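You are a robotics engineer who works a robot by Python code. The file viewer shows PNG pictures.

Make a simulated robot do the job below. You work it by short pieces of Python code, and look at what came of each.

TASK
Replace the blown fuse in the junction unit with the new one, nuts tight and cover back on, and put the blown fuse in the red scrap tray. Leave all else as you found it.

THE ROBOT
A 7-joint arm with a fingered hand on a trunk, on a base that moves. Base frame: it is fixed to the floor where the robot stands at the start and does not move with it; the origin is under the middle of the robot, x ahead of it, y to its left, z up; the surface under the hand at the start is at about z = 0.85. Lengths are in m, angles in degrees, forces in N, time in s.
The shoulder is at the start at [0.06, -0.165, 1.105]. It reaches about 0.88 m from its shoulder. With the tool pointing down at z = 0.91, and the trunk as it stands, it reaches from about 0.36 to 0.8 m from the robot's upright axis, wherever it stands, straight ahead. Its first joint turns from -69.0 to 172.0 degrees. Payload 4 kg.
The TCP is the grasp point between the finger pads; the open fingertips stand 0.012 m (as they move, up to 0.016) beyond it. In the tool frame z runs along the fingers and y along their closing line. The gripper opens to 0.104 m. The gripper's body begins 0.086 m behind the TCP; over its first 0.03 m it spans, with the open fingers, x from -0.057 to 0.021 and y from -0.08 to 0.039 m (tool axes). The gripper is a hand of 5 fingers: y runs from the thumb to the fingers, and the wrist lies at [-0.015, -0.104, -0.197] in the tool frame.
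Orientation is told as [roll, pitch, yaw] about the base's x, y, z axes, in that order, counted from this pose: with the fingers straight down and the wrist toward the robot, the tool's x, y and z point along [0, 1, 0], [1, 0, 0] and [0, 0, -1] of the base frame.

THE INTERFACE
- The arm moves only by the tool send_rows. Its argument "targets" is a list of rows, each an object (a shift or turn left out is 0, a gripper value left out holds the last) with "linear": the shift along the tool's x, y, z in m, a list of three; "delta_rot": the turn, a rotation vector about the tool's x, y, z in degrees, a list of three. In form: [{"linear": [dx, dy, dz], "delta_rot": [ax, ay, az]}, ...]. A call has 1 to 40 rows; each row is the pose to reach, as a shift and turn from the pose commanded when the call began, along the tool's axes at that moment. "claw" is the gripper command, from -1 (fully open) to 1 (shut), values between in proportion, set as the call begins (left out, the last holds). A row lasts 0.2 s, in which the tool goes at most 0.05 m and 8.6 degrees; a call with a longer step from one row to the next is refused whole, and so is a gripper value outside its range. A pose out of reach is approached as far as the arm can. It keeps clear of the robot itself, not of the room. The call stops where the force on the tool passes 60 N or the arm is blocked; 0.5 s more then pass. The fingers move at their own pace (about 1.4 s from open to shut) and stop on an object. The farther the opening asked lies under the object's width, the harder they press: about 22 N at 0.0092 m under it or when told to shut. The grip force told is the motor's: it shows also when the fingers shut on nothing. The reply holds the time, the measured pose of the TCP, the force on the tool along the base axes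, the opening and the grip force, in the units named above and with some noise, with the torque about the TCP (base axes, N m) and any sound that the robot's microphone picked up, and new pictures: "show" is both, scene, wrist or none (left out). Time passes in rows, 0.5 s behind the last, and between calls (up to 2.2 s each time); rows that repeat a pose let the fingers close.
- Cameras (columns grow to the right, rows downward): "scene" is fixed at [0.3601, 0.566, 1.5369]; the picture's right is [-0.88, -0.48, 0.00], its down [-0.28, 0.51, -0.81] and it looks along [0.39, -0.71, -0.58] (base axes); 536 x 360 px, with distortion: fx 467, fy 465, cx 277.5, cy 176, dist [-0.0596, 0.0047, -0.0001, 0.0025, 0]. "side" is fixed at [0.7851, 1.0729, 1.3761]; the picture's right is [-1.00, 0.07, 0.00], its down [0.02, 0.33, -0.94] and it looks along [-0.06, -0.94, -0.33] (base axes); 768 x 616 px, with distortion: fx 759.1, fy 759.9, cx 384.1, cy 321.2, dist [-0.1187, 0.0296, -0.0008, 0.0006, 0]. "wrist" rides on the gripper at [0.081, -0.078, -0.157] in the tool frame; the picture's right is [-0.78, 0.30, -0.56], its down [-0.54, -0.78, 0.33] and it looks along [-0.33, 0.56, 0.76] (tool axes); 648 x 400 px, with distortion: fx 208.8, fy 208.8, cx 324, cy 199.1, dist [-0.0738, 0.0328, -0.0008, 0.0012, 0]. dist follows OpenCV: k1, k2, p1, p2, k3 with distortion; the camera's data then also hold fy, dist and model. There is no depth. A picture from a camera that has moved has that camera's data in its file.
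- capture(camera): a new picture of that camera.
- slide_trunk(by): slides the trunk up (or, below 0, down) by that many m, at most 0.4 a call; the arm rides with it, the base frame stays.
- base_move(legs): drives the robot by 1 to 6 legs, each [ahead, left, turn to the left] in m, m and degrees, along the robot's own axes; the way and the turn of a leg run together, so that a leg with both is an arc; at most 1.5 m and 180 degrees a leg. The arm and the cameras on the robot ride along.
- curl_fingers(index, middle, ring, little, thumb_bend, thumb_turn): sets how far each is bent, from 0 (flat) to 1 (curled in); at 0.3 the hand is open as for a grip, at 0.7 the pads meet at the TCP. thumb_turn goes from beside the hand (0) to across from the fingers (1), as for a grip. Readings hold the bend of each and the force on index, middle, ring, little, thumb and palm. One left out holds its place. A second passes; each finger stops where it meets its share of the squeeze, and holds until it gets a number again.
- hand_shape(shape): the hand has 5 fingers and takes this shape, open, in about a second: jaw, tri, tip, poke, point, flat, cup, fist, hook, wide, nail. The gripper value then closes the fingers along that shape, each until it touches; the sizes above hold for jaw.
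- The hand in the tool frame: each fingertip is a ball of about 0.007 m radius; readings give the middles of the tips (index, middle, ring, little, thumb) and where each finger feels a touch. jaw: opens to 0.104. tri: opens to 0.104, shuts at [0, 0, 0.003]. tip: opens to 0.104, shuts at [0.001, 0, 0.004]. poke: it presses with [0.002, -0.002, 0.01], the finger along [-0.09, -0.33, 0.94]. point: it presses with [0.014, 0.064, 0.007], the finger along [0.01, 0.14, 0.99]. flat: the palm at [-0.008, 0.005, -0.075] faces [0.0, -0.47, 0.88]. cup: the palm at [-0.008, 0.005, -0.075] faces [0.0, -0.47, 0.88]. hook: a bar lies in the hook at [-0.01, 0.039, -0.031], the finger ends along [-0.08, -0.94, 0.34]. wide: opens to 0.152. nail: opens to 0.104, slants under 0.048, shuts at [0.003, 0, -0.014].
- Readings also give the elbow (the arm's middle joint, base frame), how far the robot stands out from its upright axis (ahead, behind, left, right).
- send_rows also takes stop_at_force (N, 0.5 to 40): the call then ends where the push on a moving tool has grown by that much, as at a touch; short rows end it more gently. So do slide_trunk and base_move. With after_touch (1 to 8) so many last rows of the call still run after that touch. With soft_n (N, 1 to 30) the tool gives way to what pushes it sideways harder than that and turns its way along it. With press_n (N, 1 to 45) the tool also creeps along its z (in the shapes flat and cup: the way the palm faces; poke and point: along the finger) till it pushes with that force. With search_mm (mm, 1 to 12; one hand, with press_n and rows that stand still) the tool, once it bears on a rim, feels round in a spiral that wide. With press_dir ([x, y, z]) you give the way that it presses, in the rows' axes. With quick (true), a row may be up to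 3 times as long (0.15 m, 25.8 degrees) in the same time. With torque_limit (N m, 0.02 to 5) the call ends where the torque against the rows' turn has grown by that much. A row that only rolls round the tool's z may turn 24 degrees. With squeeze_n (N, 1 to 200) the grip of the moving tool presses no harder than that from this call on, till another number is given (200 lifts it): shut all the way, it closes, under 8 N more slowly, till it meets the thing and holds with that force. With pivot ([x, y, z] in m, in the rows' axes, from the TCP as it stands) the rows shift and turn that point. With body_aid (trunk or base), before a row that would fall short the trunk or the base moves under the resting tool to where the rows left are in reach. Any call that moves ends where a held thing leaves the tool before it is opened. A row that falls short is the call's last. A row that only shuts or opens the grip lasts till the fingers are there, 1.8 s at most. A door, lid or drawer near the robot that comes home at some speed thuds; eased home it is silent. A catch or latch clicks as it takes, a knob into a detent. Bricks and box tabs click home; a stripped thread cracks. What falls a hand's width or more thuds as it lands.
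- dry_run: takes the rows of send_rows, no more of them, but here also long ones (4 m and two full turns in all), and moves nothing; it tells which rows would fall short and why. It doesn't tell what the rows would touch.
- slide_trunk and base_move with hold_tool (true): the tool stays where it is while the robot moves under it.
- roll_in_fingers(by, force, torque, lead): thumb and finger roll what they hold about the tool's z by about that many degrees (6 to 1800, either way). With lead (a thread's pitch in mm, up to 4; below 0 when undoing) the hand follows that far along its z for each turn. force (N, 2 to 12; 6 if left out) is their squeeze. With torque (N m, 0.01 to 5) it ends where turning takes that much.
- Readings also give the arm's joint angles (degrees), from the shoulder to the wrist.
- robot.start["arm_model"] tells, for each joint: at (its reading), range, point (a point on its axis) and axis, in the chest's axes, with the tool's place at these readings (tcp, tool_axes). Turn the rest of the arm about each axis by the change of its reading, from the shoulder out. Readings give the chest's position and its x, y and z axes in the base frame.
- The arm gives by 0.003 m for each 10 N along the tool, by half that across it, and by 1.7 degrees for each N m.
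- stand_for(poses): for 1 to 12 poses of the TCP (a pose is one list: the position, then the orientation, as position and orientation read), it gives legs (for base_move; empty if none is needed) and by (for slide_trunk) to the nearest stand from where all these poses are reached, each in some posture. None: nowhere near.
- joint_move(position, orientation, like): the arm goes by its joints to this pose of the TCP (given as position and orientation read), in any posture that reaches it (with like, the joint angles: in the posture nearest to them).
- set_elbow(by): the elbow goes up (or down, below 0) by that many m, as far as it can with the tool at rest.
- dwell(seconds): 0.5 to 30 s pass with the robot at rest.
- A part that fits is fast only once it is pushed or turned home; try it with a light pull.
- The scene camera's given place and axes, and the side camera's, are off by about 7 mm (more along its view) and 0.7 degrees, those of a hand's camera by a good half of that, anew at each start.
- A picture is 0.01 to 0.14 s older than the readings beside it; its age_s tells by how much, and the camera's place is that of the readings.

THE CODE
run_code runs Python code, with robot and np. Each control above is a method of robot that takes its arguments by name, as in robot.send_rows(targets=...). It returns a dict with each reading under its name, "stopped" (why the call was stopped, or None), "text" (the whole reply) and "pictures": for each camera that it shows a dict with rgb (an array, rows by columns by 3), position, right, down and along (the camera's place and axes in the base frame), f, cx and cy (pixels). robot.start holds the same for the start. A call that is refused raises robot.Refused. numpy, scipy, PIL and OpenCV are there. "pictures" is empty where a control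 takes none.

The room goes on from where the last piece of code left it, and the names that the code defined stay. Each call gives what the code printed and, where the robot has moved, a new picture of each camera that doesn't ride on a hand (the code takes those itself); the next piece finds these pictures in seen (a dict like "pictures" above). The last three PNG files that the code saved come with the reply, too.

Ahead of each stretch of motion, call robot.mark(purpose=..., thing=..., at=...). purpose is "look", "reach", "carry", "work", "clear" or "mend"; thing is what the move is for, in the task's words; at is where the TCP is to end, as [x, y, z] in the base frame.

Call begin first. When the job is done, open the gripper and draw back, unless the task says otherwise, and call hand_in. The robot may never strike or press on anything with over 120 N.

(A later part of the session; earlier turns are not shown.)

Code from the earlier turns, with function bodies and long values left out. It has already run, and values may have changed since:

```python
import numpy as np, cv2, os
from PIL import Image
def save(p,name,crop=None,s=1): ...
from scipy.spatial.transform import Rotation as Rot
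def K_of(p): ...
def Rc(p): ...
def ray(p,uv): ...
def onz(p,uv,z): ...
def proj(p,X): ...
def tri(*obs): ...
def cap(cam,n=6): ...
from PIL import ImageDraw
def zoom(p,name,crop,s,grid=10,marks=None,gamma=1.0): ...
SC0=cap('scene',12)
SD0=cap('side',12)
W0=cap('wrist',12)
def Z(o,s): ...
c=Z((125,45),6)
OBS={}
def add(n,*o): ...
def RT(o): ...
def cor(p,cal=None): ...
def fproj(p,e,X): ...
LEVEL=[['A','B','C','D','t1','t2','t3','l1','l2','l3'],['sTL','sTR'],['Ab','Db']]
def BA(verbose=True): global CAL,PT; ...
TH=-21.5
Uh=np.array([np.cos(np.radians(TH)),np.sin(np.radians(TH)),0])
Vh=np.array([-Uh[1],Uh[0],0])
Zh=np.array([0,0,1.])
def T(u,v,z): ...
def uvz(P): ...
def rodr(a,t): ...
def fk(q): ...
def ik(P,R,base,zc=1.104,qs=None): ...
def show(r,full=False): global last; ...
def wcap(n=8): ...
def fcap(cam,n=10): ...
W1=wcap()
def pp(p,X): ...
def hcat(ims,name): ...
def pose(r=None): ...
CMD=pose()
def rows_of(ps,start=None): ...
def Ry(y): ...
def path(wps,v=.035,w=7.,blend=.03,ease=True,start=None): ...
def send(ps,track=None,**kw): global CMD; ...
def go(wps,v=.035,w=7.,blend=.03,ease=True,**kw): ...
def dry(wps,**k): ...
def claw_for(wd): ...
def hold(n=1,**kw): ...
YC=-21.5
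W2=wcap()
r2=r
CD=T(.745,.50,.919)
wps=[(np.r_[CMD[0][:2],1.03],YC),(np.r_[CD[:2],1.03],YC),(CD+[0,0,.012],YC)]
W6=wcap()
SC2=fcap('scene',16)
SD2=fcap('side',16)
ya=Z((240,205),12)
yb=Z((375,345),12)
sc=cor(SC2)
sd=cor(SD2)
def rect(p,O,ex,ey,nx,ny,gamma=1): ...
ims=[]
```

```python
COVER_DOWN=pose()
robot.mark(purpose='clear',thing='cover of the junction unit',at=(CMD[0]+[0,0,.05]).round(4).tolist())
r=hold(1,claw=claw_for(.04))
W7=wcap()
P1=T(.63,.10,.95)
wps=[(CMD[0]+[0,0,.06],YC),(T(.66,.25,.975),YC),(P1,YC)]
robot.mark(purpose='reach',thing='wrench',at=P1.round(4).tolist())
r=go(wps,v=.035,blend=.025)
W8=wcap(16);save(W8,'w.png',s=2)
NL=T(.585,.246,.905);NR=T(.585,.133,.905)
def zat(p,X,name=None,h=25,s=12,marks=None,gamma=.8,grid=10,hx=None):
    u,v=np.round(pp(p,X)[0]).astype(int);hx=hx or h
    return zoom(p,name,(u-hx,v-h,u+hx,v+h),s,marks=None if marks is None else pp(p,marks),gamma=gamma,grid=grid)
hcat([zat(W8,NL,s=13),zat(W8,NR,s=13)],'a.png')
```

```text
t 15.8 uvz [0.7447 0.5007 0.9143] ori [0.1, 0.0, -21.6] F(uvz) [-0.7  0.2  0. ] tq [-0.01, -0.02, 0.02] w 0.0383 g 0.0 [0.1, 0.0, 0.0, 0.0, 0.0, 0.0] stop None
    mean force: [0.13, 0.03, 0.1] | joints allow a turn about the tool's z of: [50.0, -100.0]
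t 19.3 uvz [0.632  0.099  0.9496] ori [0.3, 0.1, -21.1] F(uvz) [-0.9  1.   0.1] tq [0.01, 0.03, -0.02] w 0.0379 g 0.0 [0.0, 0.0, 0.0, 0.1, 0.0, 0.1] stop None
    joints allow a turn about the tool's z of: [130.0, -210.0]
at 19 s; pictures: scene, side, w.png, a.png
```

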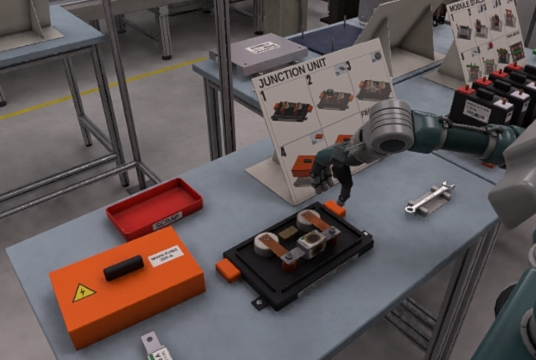

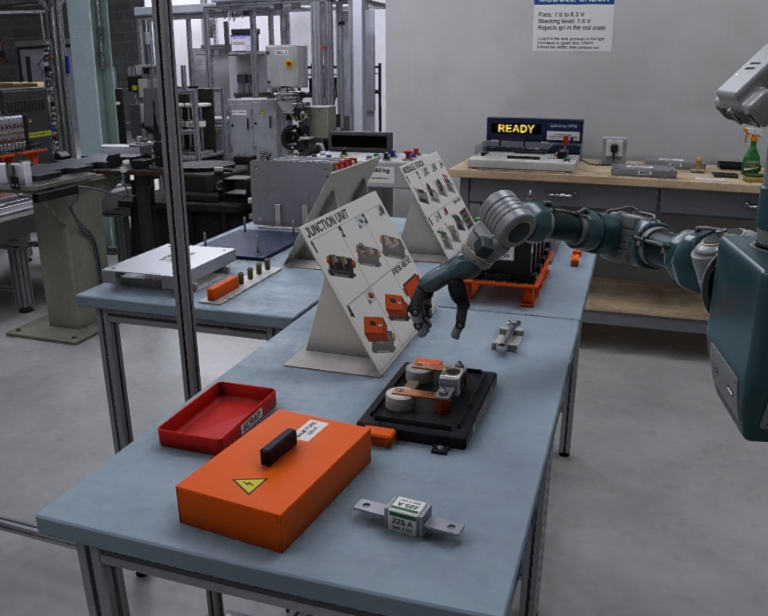

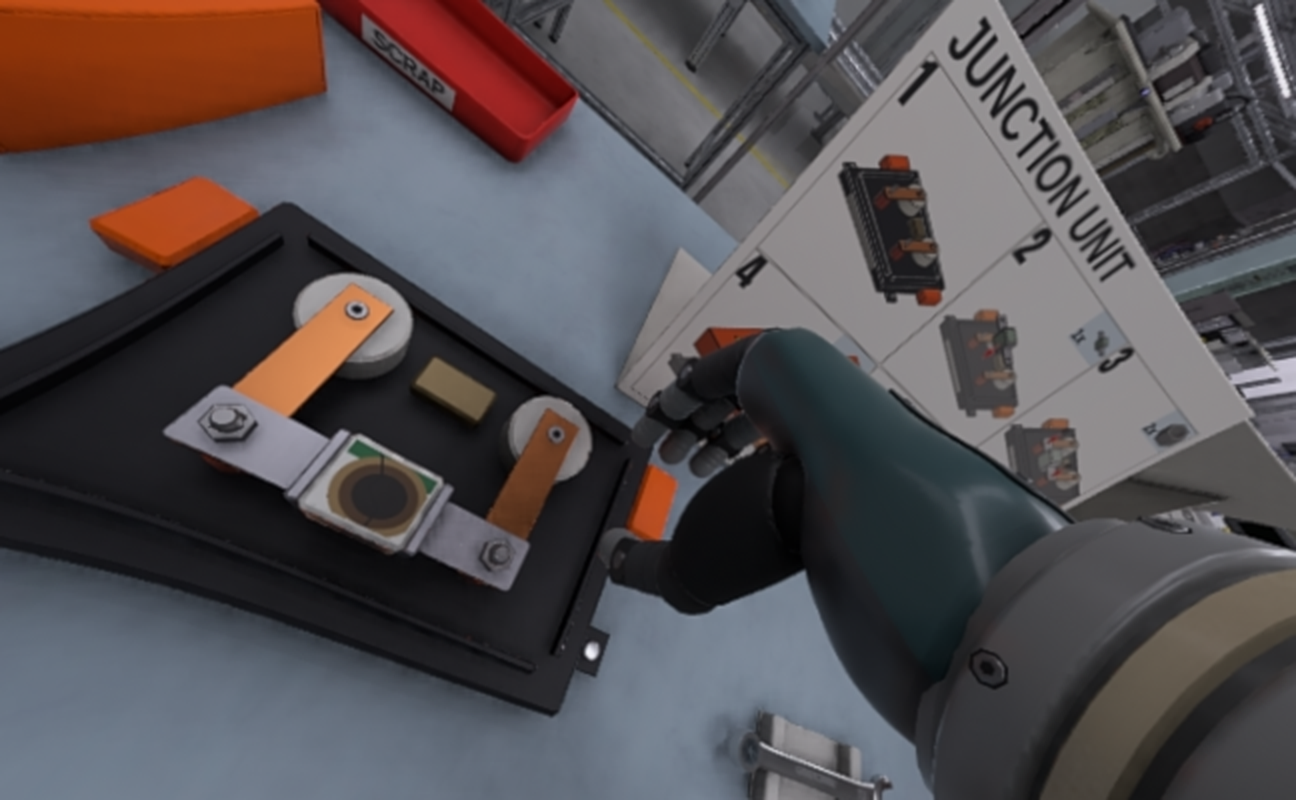

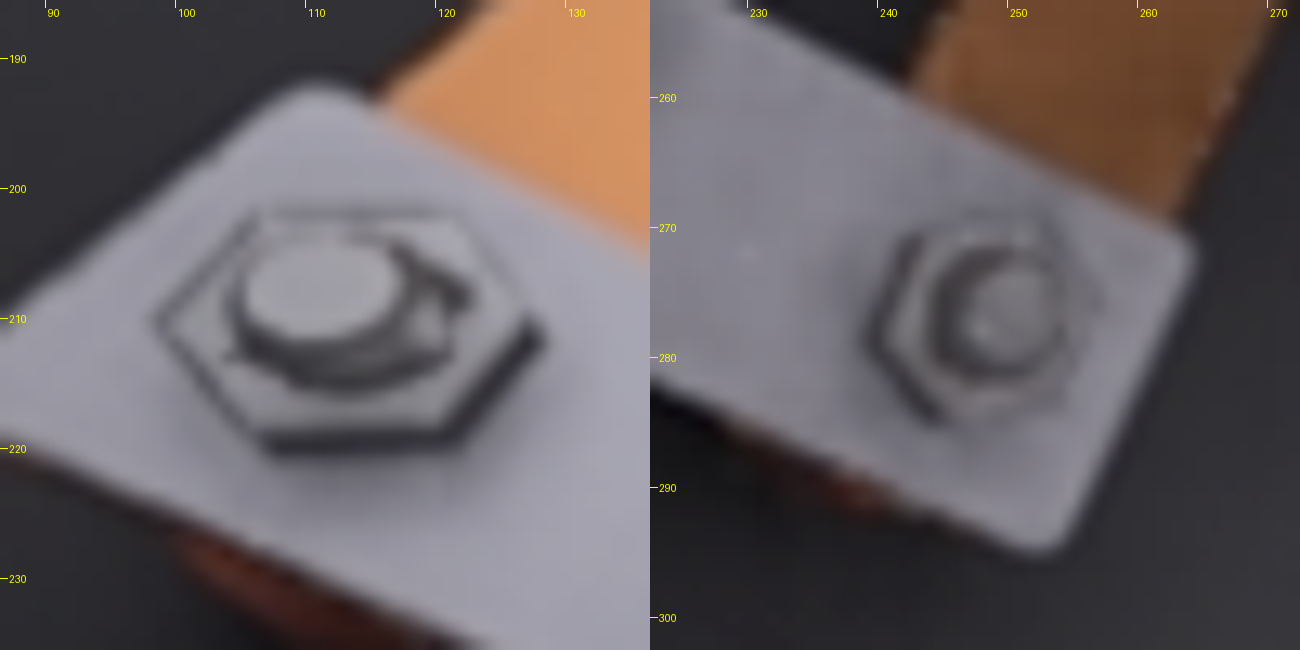

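```python
SC3=fcap('scene',16);SD3=fcap('side',16)
def top(p,c,z,half=.02,px=.00007,gamma=.8,name=None,tick=.005,halfv=None,circ=(),polys=()):
    # image: up = +U, left = +V
    hv=halfv or half;nx=int(2*hv/px);ny=int(2*half/px)
    a=rect(p,T(c[0]+half,c[1]+hv,z),-Vh*px,-Uh*px,nx,ny,gamma);im=Image.fromarray(a);d=ImageDraw.Draw(im)
    xy=lambda u,v:((c[1]+hv-v)/px,(c[0]+half-u)/px)
    for v in np.arange(np.ceil((c[1]-hv)/tick),np.floor((c[1]+hv)/tick)+1)*tick:
        X=xy(0,v)[0];d.line([(X,0),(X,7)],fill=(255,255,0));d.text((X+2,7),f'{v*1000:.0f}',fill=(255,255,0))
    for u in np.arange(np.ceil((c[0]-half)/tick),np.floor((c[0]+half)/tick)+1)*tick:
        Y=xy(u,0)[1];d.line([(0,Y),(7,Y)],fill=(255,255,0));d.text((9,Y-5),f'{u*1000:.0f}',fill=(255,255,0))
    for u,v,rr in circ:
        X,Y=xy(u,v);d.ellipse([X-rr/px,Y-rr/px,X+rr/px,Y+rr/px],outline=(0,255,0))
    for pl in polys:
        d.line([xy(u,v) for u,v in list(pl)+[pl[0]]],fill=(0,255,0))
    if name: im.save(name)
    return im
hcat([top(W8,(.585,.246),.905),top(W8,(.585,.133),.905)],'a.png')
zoom(W8,'b.png',(70,90,330,370),5,gamma=.6,grid=20)
hcat([zat(SC3,T(.61,.19,.9),h=36,hx=45,s=8,gamma=.7),zat(SD3,T(.61,.19,.9),h=36,hx=45,s=8,gamma=.7)],'c.png')
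print(np.round(pp(SC3,T(.61,.19,.9))),np.round(pp(SD3,T(.61,.19,.9))),np.round(pp(W8,[NL,NR])))
```

```text
[[302. 237.]] [[437. 378.]] [[112. 211.]
 [248. 278.]]
at 19 s; pictures: a.png, b.png, c.png
```

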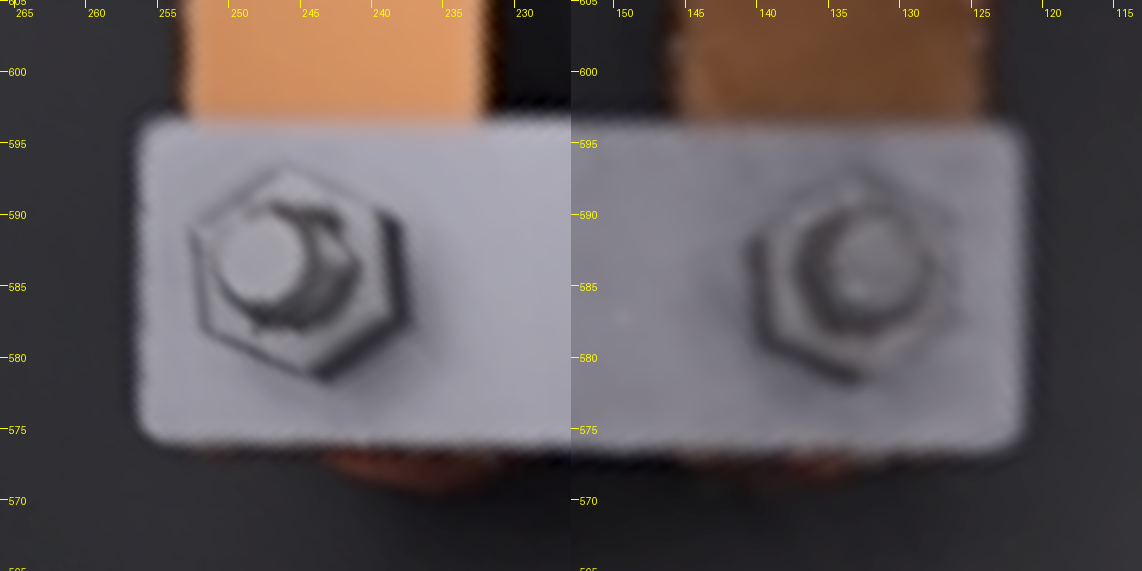

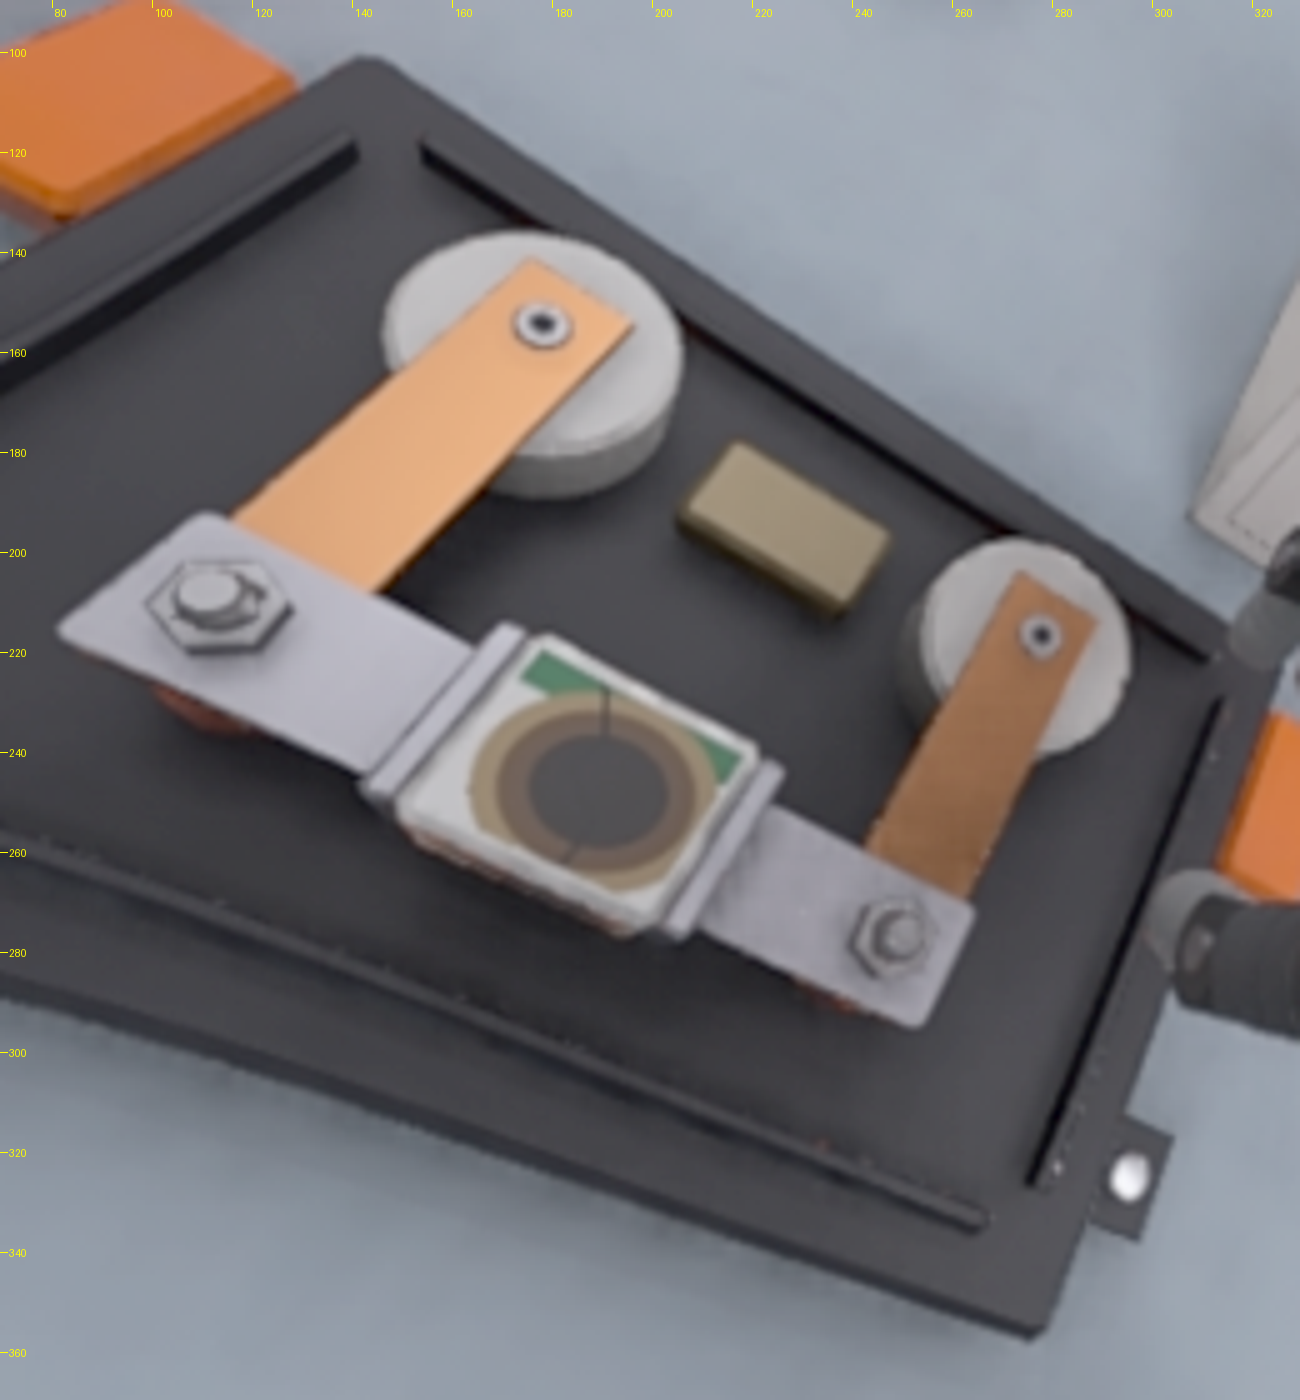

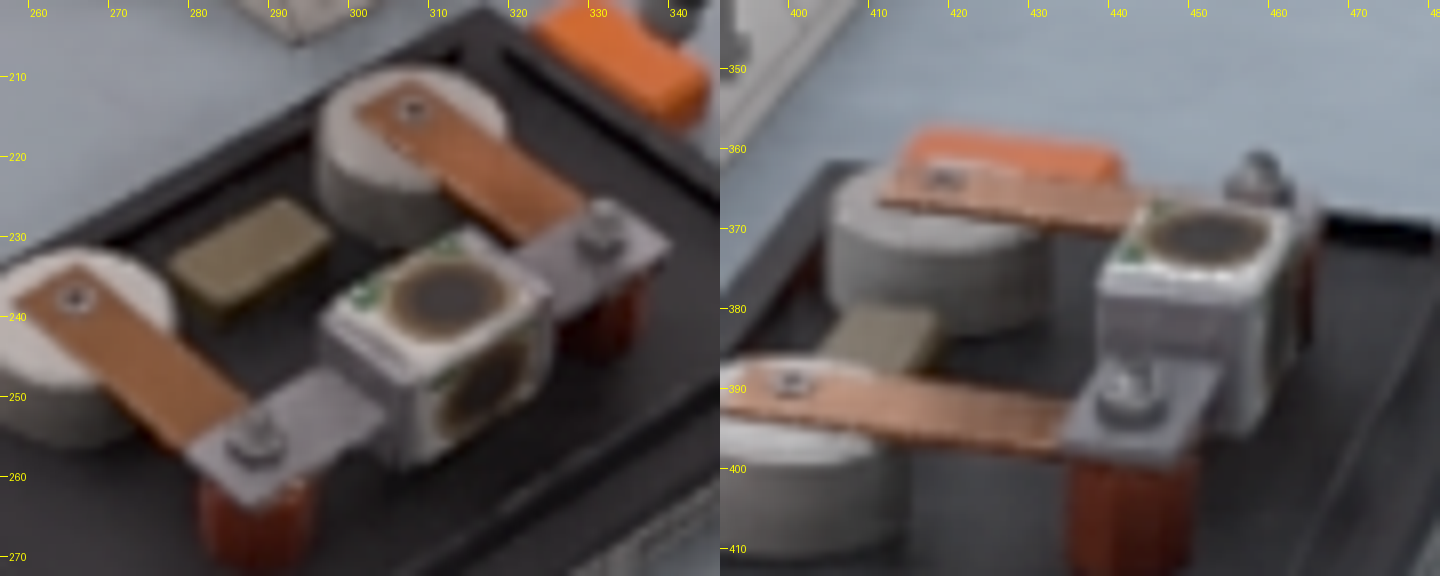

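```python
z8=Z((70,90),5);zs=Z((257,201),8);zd=Z((392,342),8)
add('scrL',(W8,z8(543,323)),(SC3,zs(75,298)),(SD3,zd(72,382)))
add('scrR',(W8,z8(1041,635)),(SC3,zs(413,109)),(SD3,zd(224,178)))
add('scrF',(W8,z8(1129,1177)),(W0,c(843,1082)))
add('studL',(W8,Z((87,186),13)(322,287)),(SC2,ya(590,583)),(SD2,yb(825,507)))
add('studR',(W8,Z((223,253),13)(1013-650,312)),(SC3,zs(606,219)),(SD3,zd(1260-720,157)))
add('barLL',(W8,z8(531,256)),(SC2,ya(219,405)),(SD2,yb(195,576)))
add('barLR',(W8,z8(635,322)),(SC2,ya(322,345)))
add('barRL',(W8,z8(1019,569)),(SC3,zs(354,110)),(SD3,zd(876-720,202)))
LEVEL+=[['scrL','scrR'],['studL','studR'],['scr','scrF'],['barLL','barLR','barRL']]
BA(False)
def rep(ns):
    for n in ns:print(n,uvz(PT[n]).round(4),[round(float(np.linalg.norm(pp(p,PT[n])-uv)),1) for p,uv in OBS[n]])
rep(['A','C','scrL','scrR','studL','studR','barLL','barRL','scrF','ring'])
ims=[top(p,(.55,-.155),.868,half=.035,halfv=.11,px=.00017,tick=.01) for p in(W8,SC3,W0)]
def vcat(ims,name):
    im=Image.new('RGB',(max(i.width for i in ims),sum(i.height for i in ims)));y=0
    for i in ims: im.paste(i,(0,y));y+=i.height
    im.save(name)
vcat(ims,'a.png')
```

```text
scene [-0.   3.7  2.8] [ 0.44 -0.22  0.27]
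side [ -4.7  -6.1 -12.7] [-0.39  0.28 -0.09]
wrist [ 0.5 -2.1  4. ] [-0.38  0.13  0.04]
A [0.5428 0.3095 0.9228] [0.4, 0.8, 0.3, 0.3, 0.3]
C [0.693  0.0695 0.923 ] [0.2, 0.1, 0.2]
scrL [0.6546 0.2458 0.8982] [0.2, 0.1, 0.1]
scrR [0.6543 0.1333 0.8982] [0.2, 0.2, 0.1]
studL [0.5858 0.246  0.9108] [0.4, 0.5, 0.5]
studR [0.5856 0.1333 0.9107] [0.3, 1.0, 0.3]
barLL [0.6667 0.2569 0.8954] [0.2, 0.3, 0.3]
barRL [0.6664 0.1439 0.8954] [0.0, 0.3, 0.1]
scrF [0.5671 0.047  0.8547] [0.2, 0.3]
ring [ 0.5475 -0.075   0.8707] [0.4, 0.1, 0.6]
at 19 s; pictures: a.png
```

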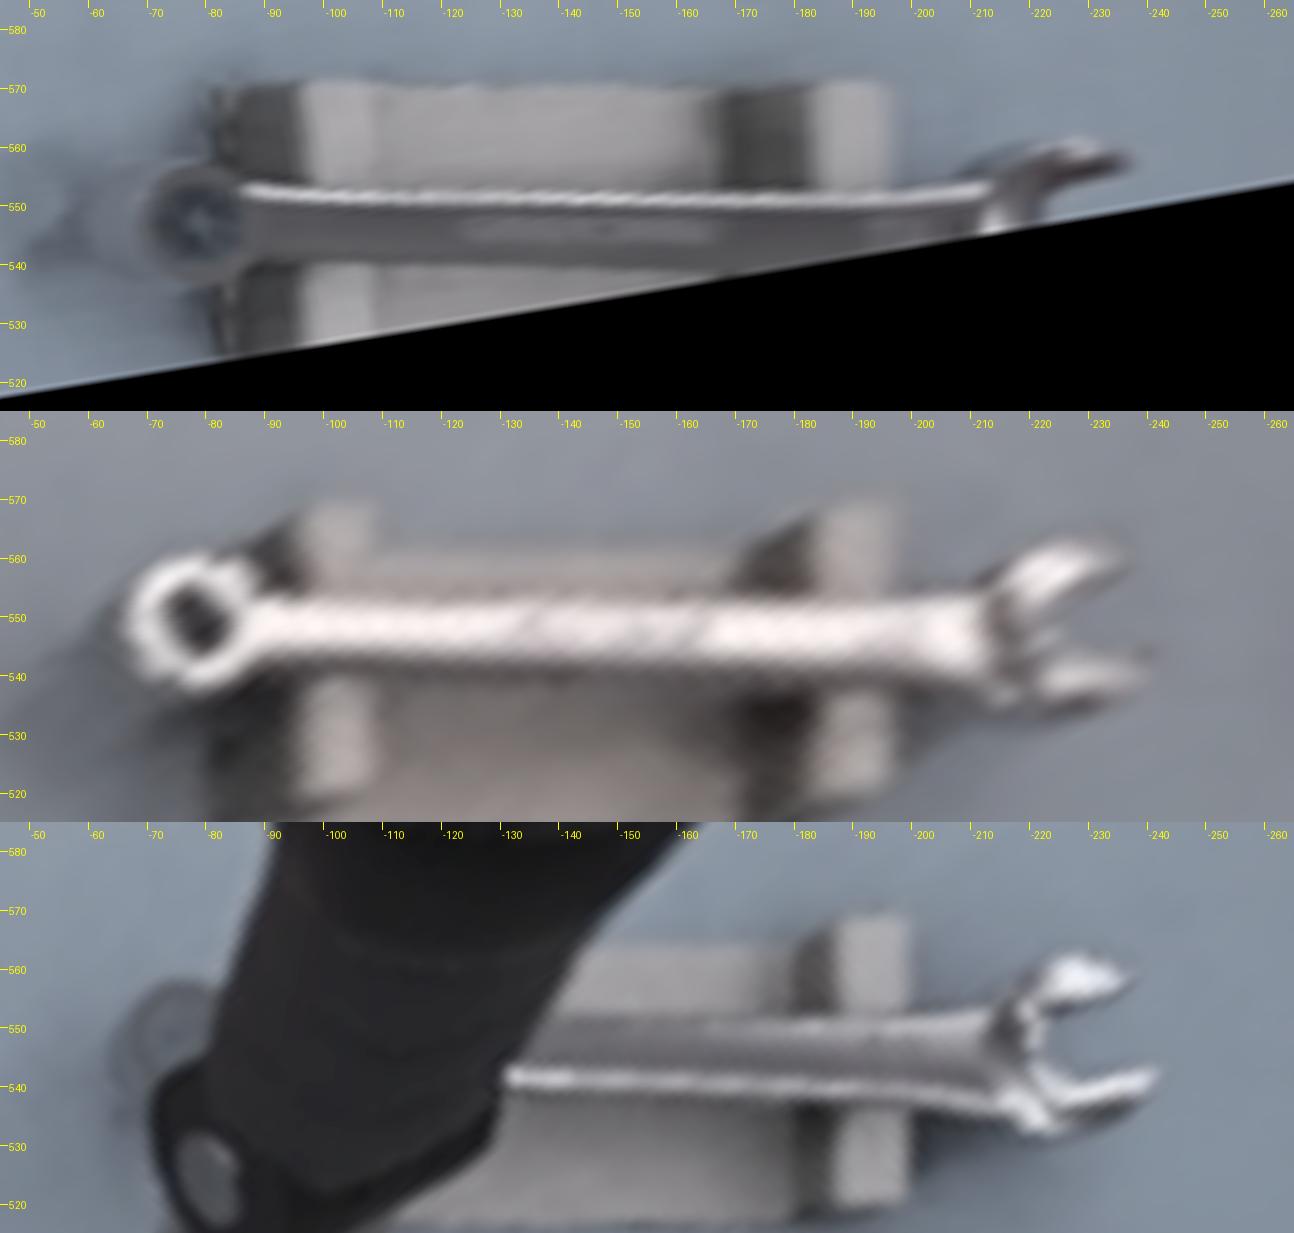

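```python
YW=TH-1.1
P2=T(.546,-.163,.897)
robot.mark(purpose='reach',thing='wrench',at=P2.round(4).tolist())
r=robot.hand_shape(shape='tri');show(r);print(r['fingertips'],r['bend'])
wps=[(T(.555,-.14,.945),YW),(P2,YW)]
r=go(wps,v=.035,blend=.025,claw=claw_for(.034))
print(r['fingertips'],r['bend'])
W9=wcap(16);save(W9,'w.png',s=2)
SC4=fcap('scene');SD4=fcap('side')
vcat([top(W9,(.55,-.155),.868,half=.035,halfv=.11,px=.00017,tick=.01),top(W9,(.5475,-.075),.8707,half=.018,px=.00006,gamma=.7)],'a.png')
zat(SD4,T(.546,-.15,.875),'b.png',h=36,hx=40,s=12)
```

```text
t 20.2 uvz [0.6319 0.0991 0.95  ] ori [0.3, 0.0, -21.1] F(uvz) [-0.4  0.6  0.5] tq [-0.03, 0.02, -0.01] w 0.0964 g 0.1 [0.0, 0.0, 0.0, 0.0, 0.1, 0.0] stop None
[[0.0088, 0.0565, 0.0029], [-0.0091, 0.0593, 0.0044], [-0.0262, -0.0086, -0.0525], [-0.0375, -0.0082, -0.0563], [0.0001, -0.0589, 0.0014]] [0.31, 0.3, 0.93, 0.92, 0.35, 0.98]
t 23.4 uvz [ 0.5471 -0.1643  0.8973] ori [0.0, -0.2, -22.3] F(uvz) [ 0.5 -0.2  0. ] tq [0.01, 0.0, -0.02] w 0.0344 g 0.1 [0.0, 0.0, 0.0, 0.1, 0.0, 0.0] stop None
    joints allow a turn about the tool's z of: [110.0, -130.0]
[[0.0091, 0.0242, 0.004], [-0.0089, 0.0244, 0.0045], [-0.0235, -0.007, -0.0565], [-0.0373, -0.0071, -0.0621], [0.0006, -0.025, 0.0026]] [0.57, 0.57, 0.95, 0.96, 0.56, 1.0]
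at 23 s; pictures: scene, side, w.png, a.png, b.png
```

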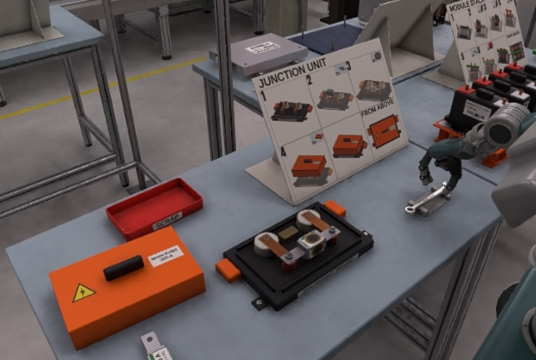

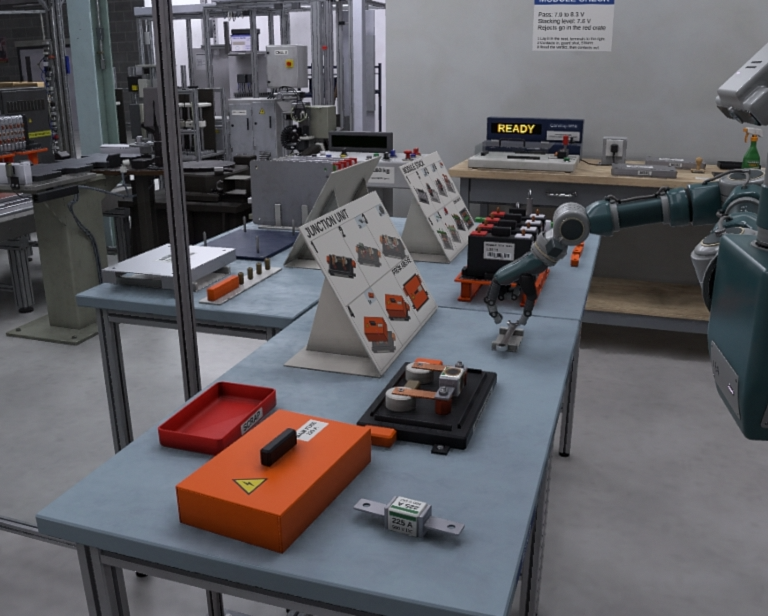

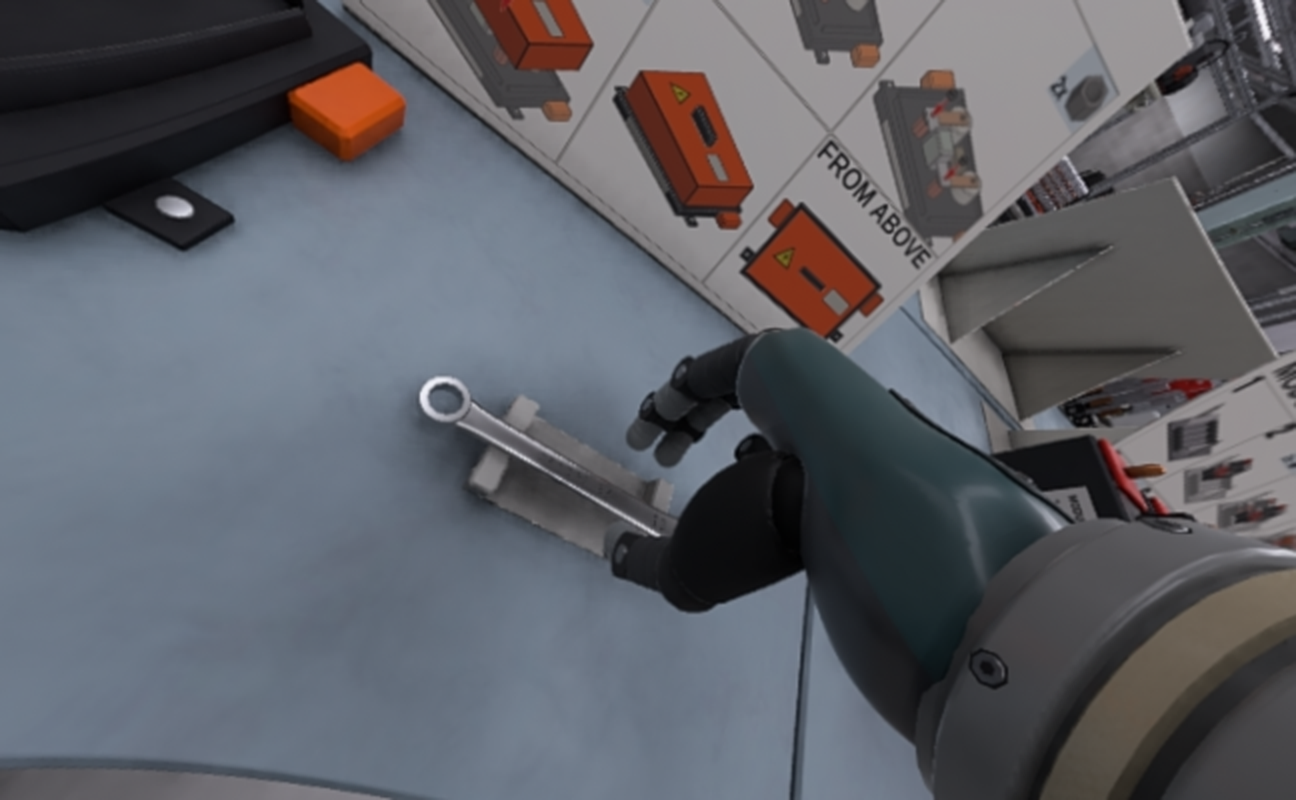

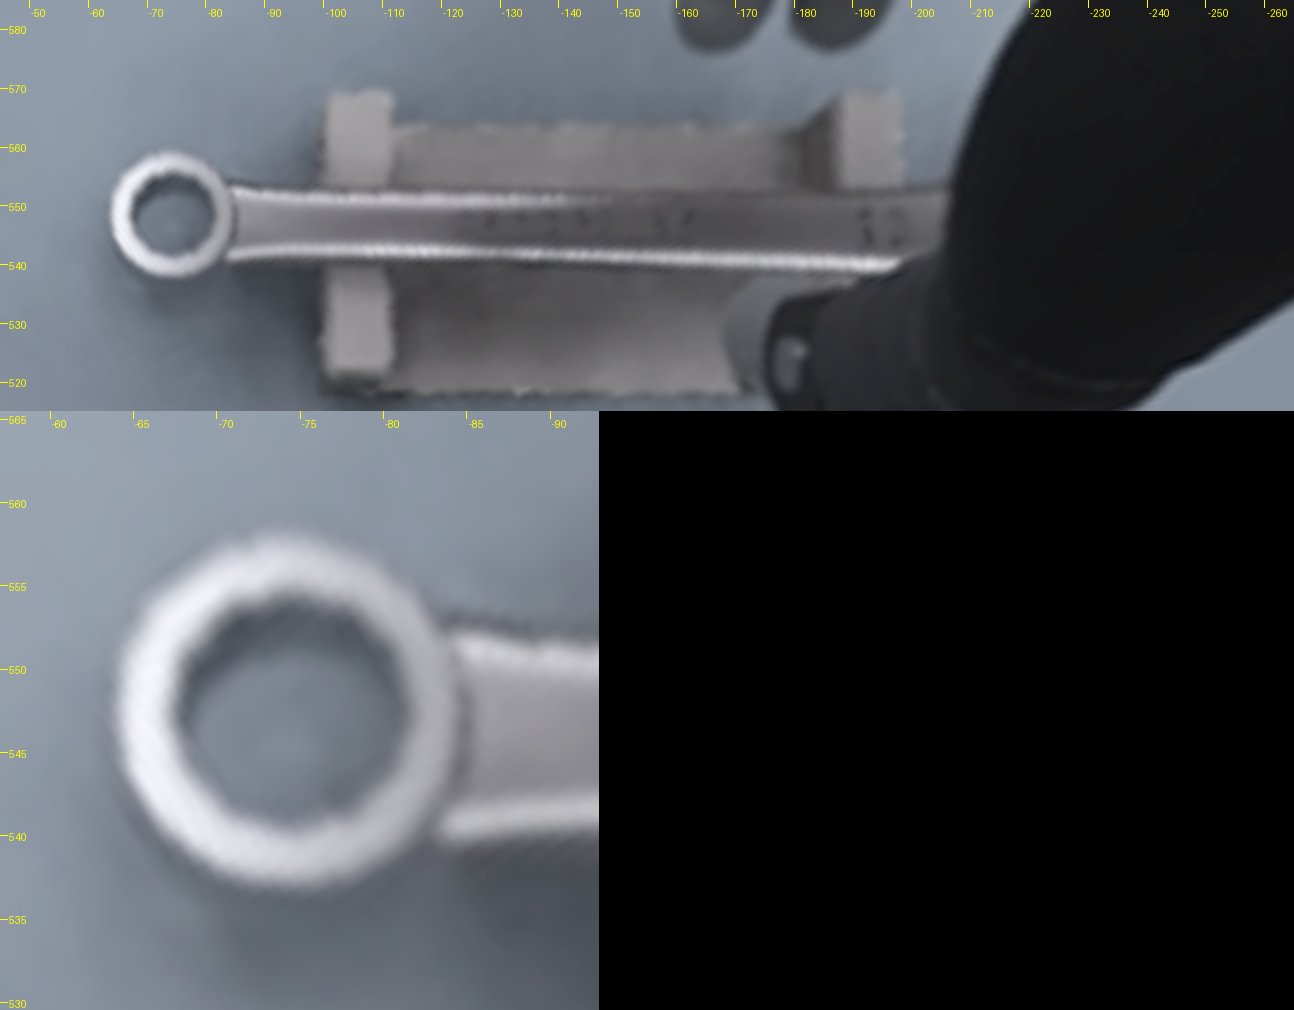

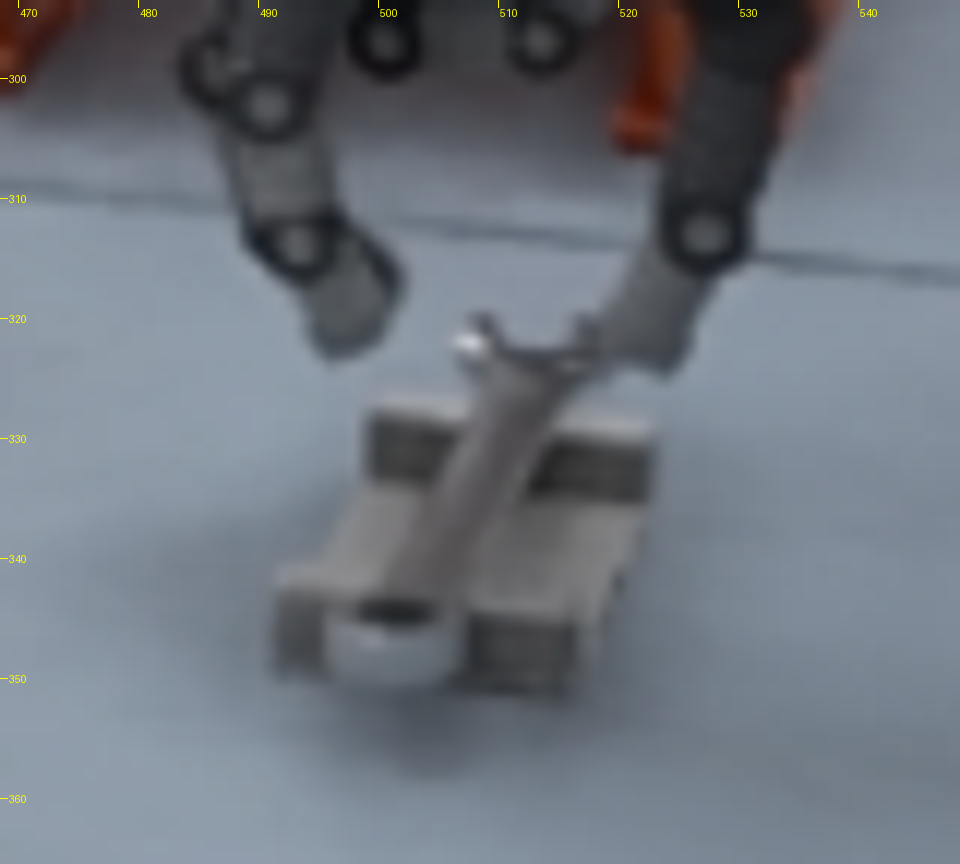

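```python
def topuv(p,u,v,z): return tuple(pp(p,T(u,v,z))[0])
add('ring',(W9,topuv(W9,.5473,-.0743,.8707)))
add('scrF',(W9,(174.5/2-.5,207/2-.5)))
BA(False);rep(['ring','scrF','studL','studR'])
WG=T(.5457,-.166,.8697)
robot.mark(purpose='reach',thing='wrench',at=WG.round(4).tolist())
r=go([(WG,YW)],v=.012)
W10=wcap();RW0=r
r=hold(1,claw=1.0);RW1=r
print(r['fingertips'])
W11=wcap(16);SD5=fcap('side')
zoom(W11,'w.png',(170,140,400,320),5.5)
zat(SD5,T(.546,-.15,.875),'b.png',h=36,hx=40,s=12)
```

```text
scene [-0.   3.6  3.9] [ 0.45 -0.23  0.25]
side [ -5.   -6.3 -11.2] [-0.38  0.27 -0.1 ]
wrist [ 0.5 -2.1  4.4] [-0.38  0.11  0.03]
ring [ 0.5475 -0.0746  0.8708] [0.5, 0.1, 0.5, 0.2]
scrF [0.5673 0.0472 0.8551] [0.3, 0.2, 0.4]
studL [0.586  0.2457 0.9109] [0.4, 0.5, 0.5]
studR [0.5858 0.1332 0.9108] [0.3, 1.0, 0.3]
t 24.5 uvz [ 0.5473 -0.168   0.8712] ori [0.0, -0.1, -22.3] F(uvz) [ 0.3  1.2 -0.7] tq [0.0, -0.02, -0.02] w 0.0344 g 0.0 [0.0, 0.0, 0.1, 0.0, 0.1, 0.0] stop None
    joints allow a turn about the tool's z of: [120.0, -170.0]
t 26.0 uvz [ 0.5472 -0.1681  0.8714] ori [0.0, -0.1, -22.3] F(uvz) [-0.2  0.1  0.2] tq [0.03, 0.01, 0.01] w 0.0103 g 22.3 [8.0, 7.2, 0.1, 0.0, 15.2, 0.0] stop None
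    mean force: [-0.06, -0.05, 0.0] | touch: [[0.0078, 0.0047, 0.0034], [-0.0086, 0.0049, 0.0029], -, -, [0.0003, -0.0091, 0.0032]] | joints allow a turn about the tool's z of: [120.0, -170.0]
[[0.0088, 0.0101, 0.0038], [-0.0091, 0.0097, 0.0028], [-0.0253, -0.0071, -0.0568], [-0.0359, -0.008, -0.0627], [-0.0002, -0.0134, 0.0019]]
at 26 s; pictures: scene, side, w.png, b.png
```

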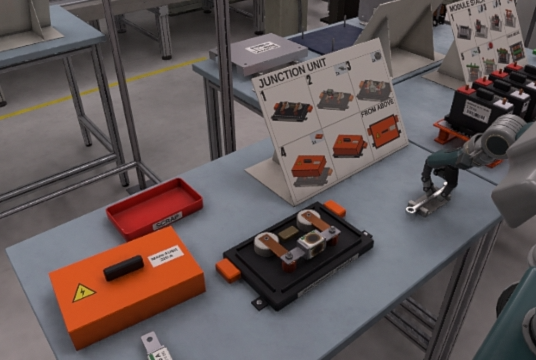

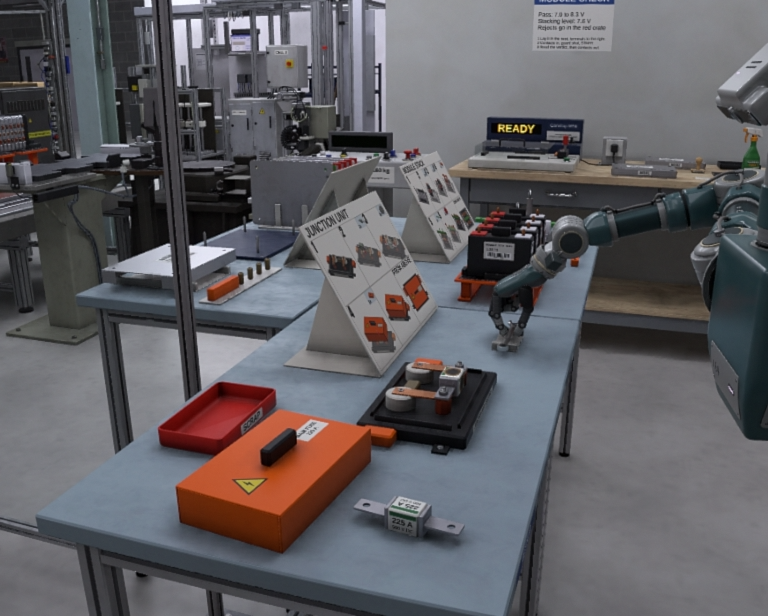

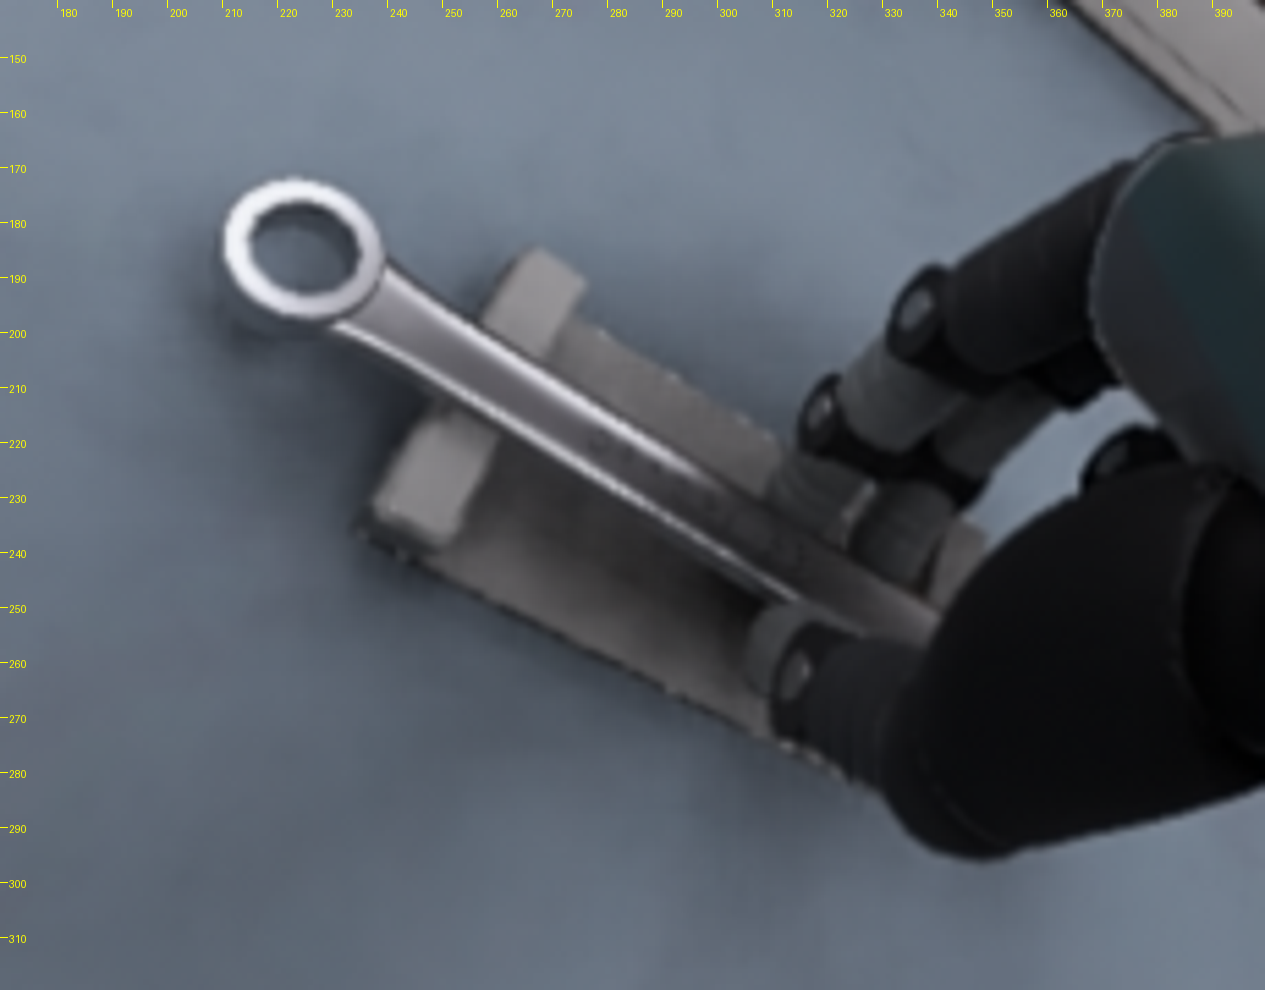

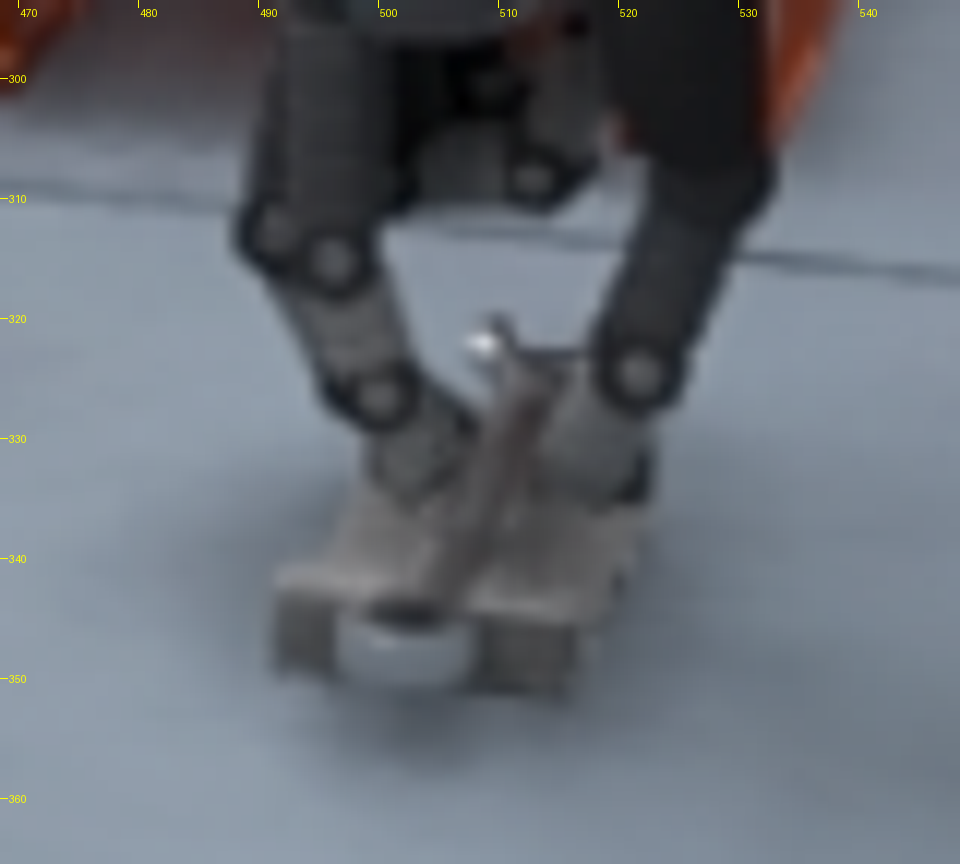

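```python
from scipy.ndimage import map_coordinates
# nominal mount from readings
smp=[(W2,r2),(W10,RW0),(W11,RW1)]
MP=np.mean([pose(rr)[1].T@(p['position']-pose(rr)[0]) for p,rr in smp],0)
MR=Rot.from_matrix([Rc(p)@pose(rr)[1] for p,rr in smp]).mean().as_matrix()
print([(pose(rr)[1].T@(p['position']-pose(rr)[0])).round(4) for p,rr in smp],MP,MR.round(4))
def toolof(p):
    R=Rc(p).T@MR; return p['position']-R@MP,R
def samp(p,X):
    uv=pp(p,X);g=p['rgb'].astype(float).mean(2);return map_coordinates(g,[uv[:,1],uv[:,0]],order=3)
def polar(p,C,rs,n=144,ex=Uh,ey=Vh):
    th=np.arange(n)*2*np.pi/n
    X=C+rs[:,None,None]*(np.cos(th)[None,:,None]*ex+np.sin(th)[None,:,None]*ey)
    return th,samp(p,X.reshape(-1,3)).reshape(len(rs),n)
def edge_fit(p,C,r0,r1,sign,n=144,ex=Uh,ey=Vh):
    rs=np.linspace(r0,r1,60);th,I=polar(p,C,rs,n,ex,ey);g=sign*np.gradient(I,axis=0);k=g.argmax(0)
    rr=[]
    for j in range(n):
        lo,hi=max(k[j]-8,0),min(k[j]+9,60);w_=np.clip(g[lo:hi,j],0,None)**2+1e-9;rr.append((rs[lo:hi]*w_).sum()/w_.sum())
    return th,np.array(rr),g.max(0)
def circ(th,rr,w=None,harm=None):
    A=np.c_[np.ones_like(th),np.cos(th),np.sin(th)]
    if harm:A=np.c_[A,np.cos(harm*th),np.sin(harm*th)]
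    w=np.ones_like(th) if w is None else w.copy();w0=w.copy()
    for i in range(8):
        x=np.linalg.lstsq(A*w[:,None],rr*w,rcond=None)[0];e=rr-A@x;w=w0/np.sqrt(1+(e/.0002)**2)
    return x
for p,C in((W9,PT['ring']),(W10,PT['ring']),(W11,onz(cor(W11),(224.6,184.6),.8708))):
    C=C.copy()
    for it in range(2):
        th,rr,g=edge_fit(p,C,.005,.009,1);x=circ(th,rr,g,12);C=C+x[1]*Uh+x[2]*Vh
    th2,r2_,g2=edge_fit(p,C,.009,.0125,-1);x2=circ(th2,r2_,g2)
    print(uvz(C).round(4),'inner r',x[0].round(4),'h12 amp',np.hypot(x[3],x[4]).round(5),'phase',(np.degrees(np.arctan2(x[4],x[3]))/12).round(1),'outer',x2.round(4))
RINGW=C+x2[1]*Uh*.5+x2[2]*Vh*.5
Pt,Rt=toolof(W11);RING_T=Rt.T@(RINGW-Pt);print('ring in tool',RING_T.round(4),uvz(Pt),pose()[0]-Pt)
hcat([top(W11,uvz(C)[:2],.8708,half=.015,px=.00005,gamma=1.2),top(W10,(.5475,-.0746),.8708,half=.015,px=.00005,gamma=1.2)],'a.png')
def hexp(c,ang,af=.013): return [(c[0]+af/np.sqrt(3)*np.cos(np.radians(ang+60*k)),c[1]+af/np.sqrt(3)*np.sin(np.radians(ang+60*k))) for k in range(6)]
cL=(.5859,.2457);cR=(.5857,.1332)
hcat([top(W8,cL,.9038,half=.014,px=.000045,polys=[hexp(cL,6)]),top(W8,cR,.9038,half=.014,px=.000045,polys=[hexp(cR,-3)])],'b.png')
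```

```text
[array([ 0.0802, -0.0774, -0.1562]), array([ 0.0812, -0.0776, -0.1567]), array([ 0.0813, -0.0776, -0.1566])] [ 0.08090657 -0.07751908 -0.15650925] [[-0.7762  0.2948 -0.5573]
 [-0.5338 -0.7777  0.3321]
 [-0.3355  0.5553  0.761 ]]
[ 0.5476 -0.0746  0.8708] inner r 0.0072 h12 amp 0.0001 phase 1.9 outer [ 0.0101 -0.0001  0.0001]
[ 0.5479 -0.0744  0.8708] inner r 0.0071 h12 amp 3e-05 phase 2.1 outer [0.0102 0.0001 0.0001]
[ 0.548  -0.0749  0.8708] inner r 0.0071 h12 amp 6e-05 phase -0.6 outer [0.0101 0.     0.0001]
ring in tool [ 0.0929 -0.0005  0.0008] [ 0.5471852  -0.16772361  0.87155901] [-0.00013982 -0.00040296 -0.00015901]
at 26 s; pictures: a.png, b.png
```

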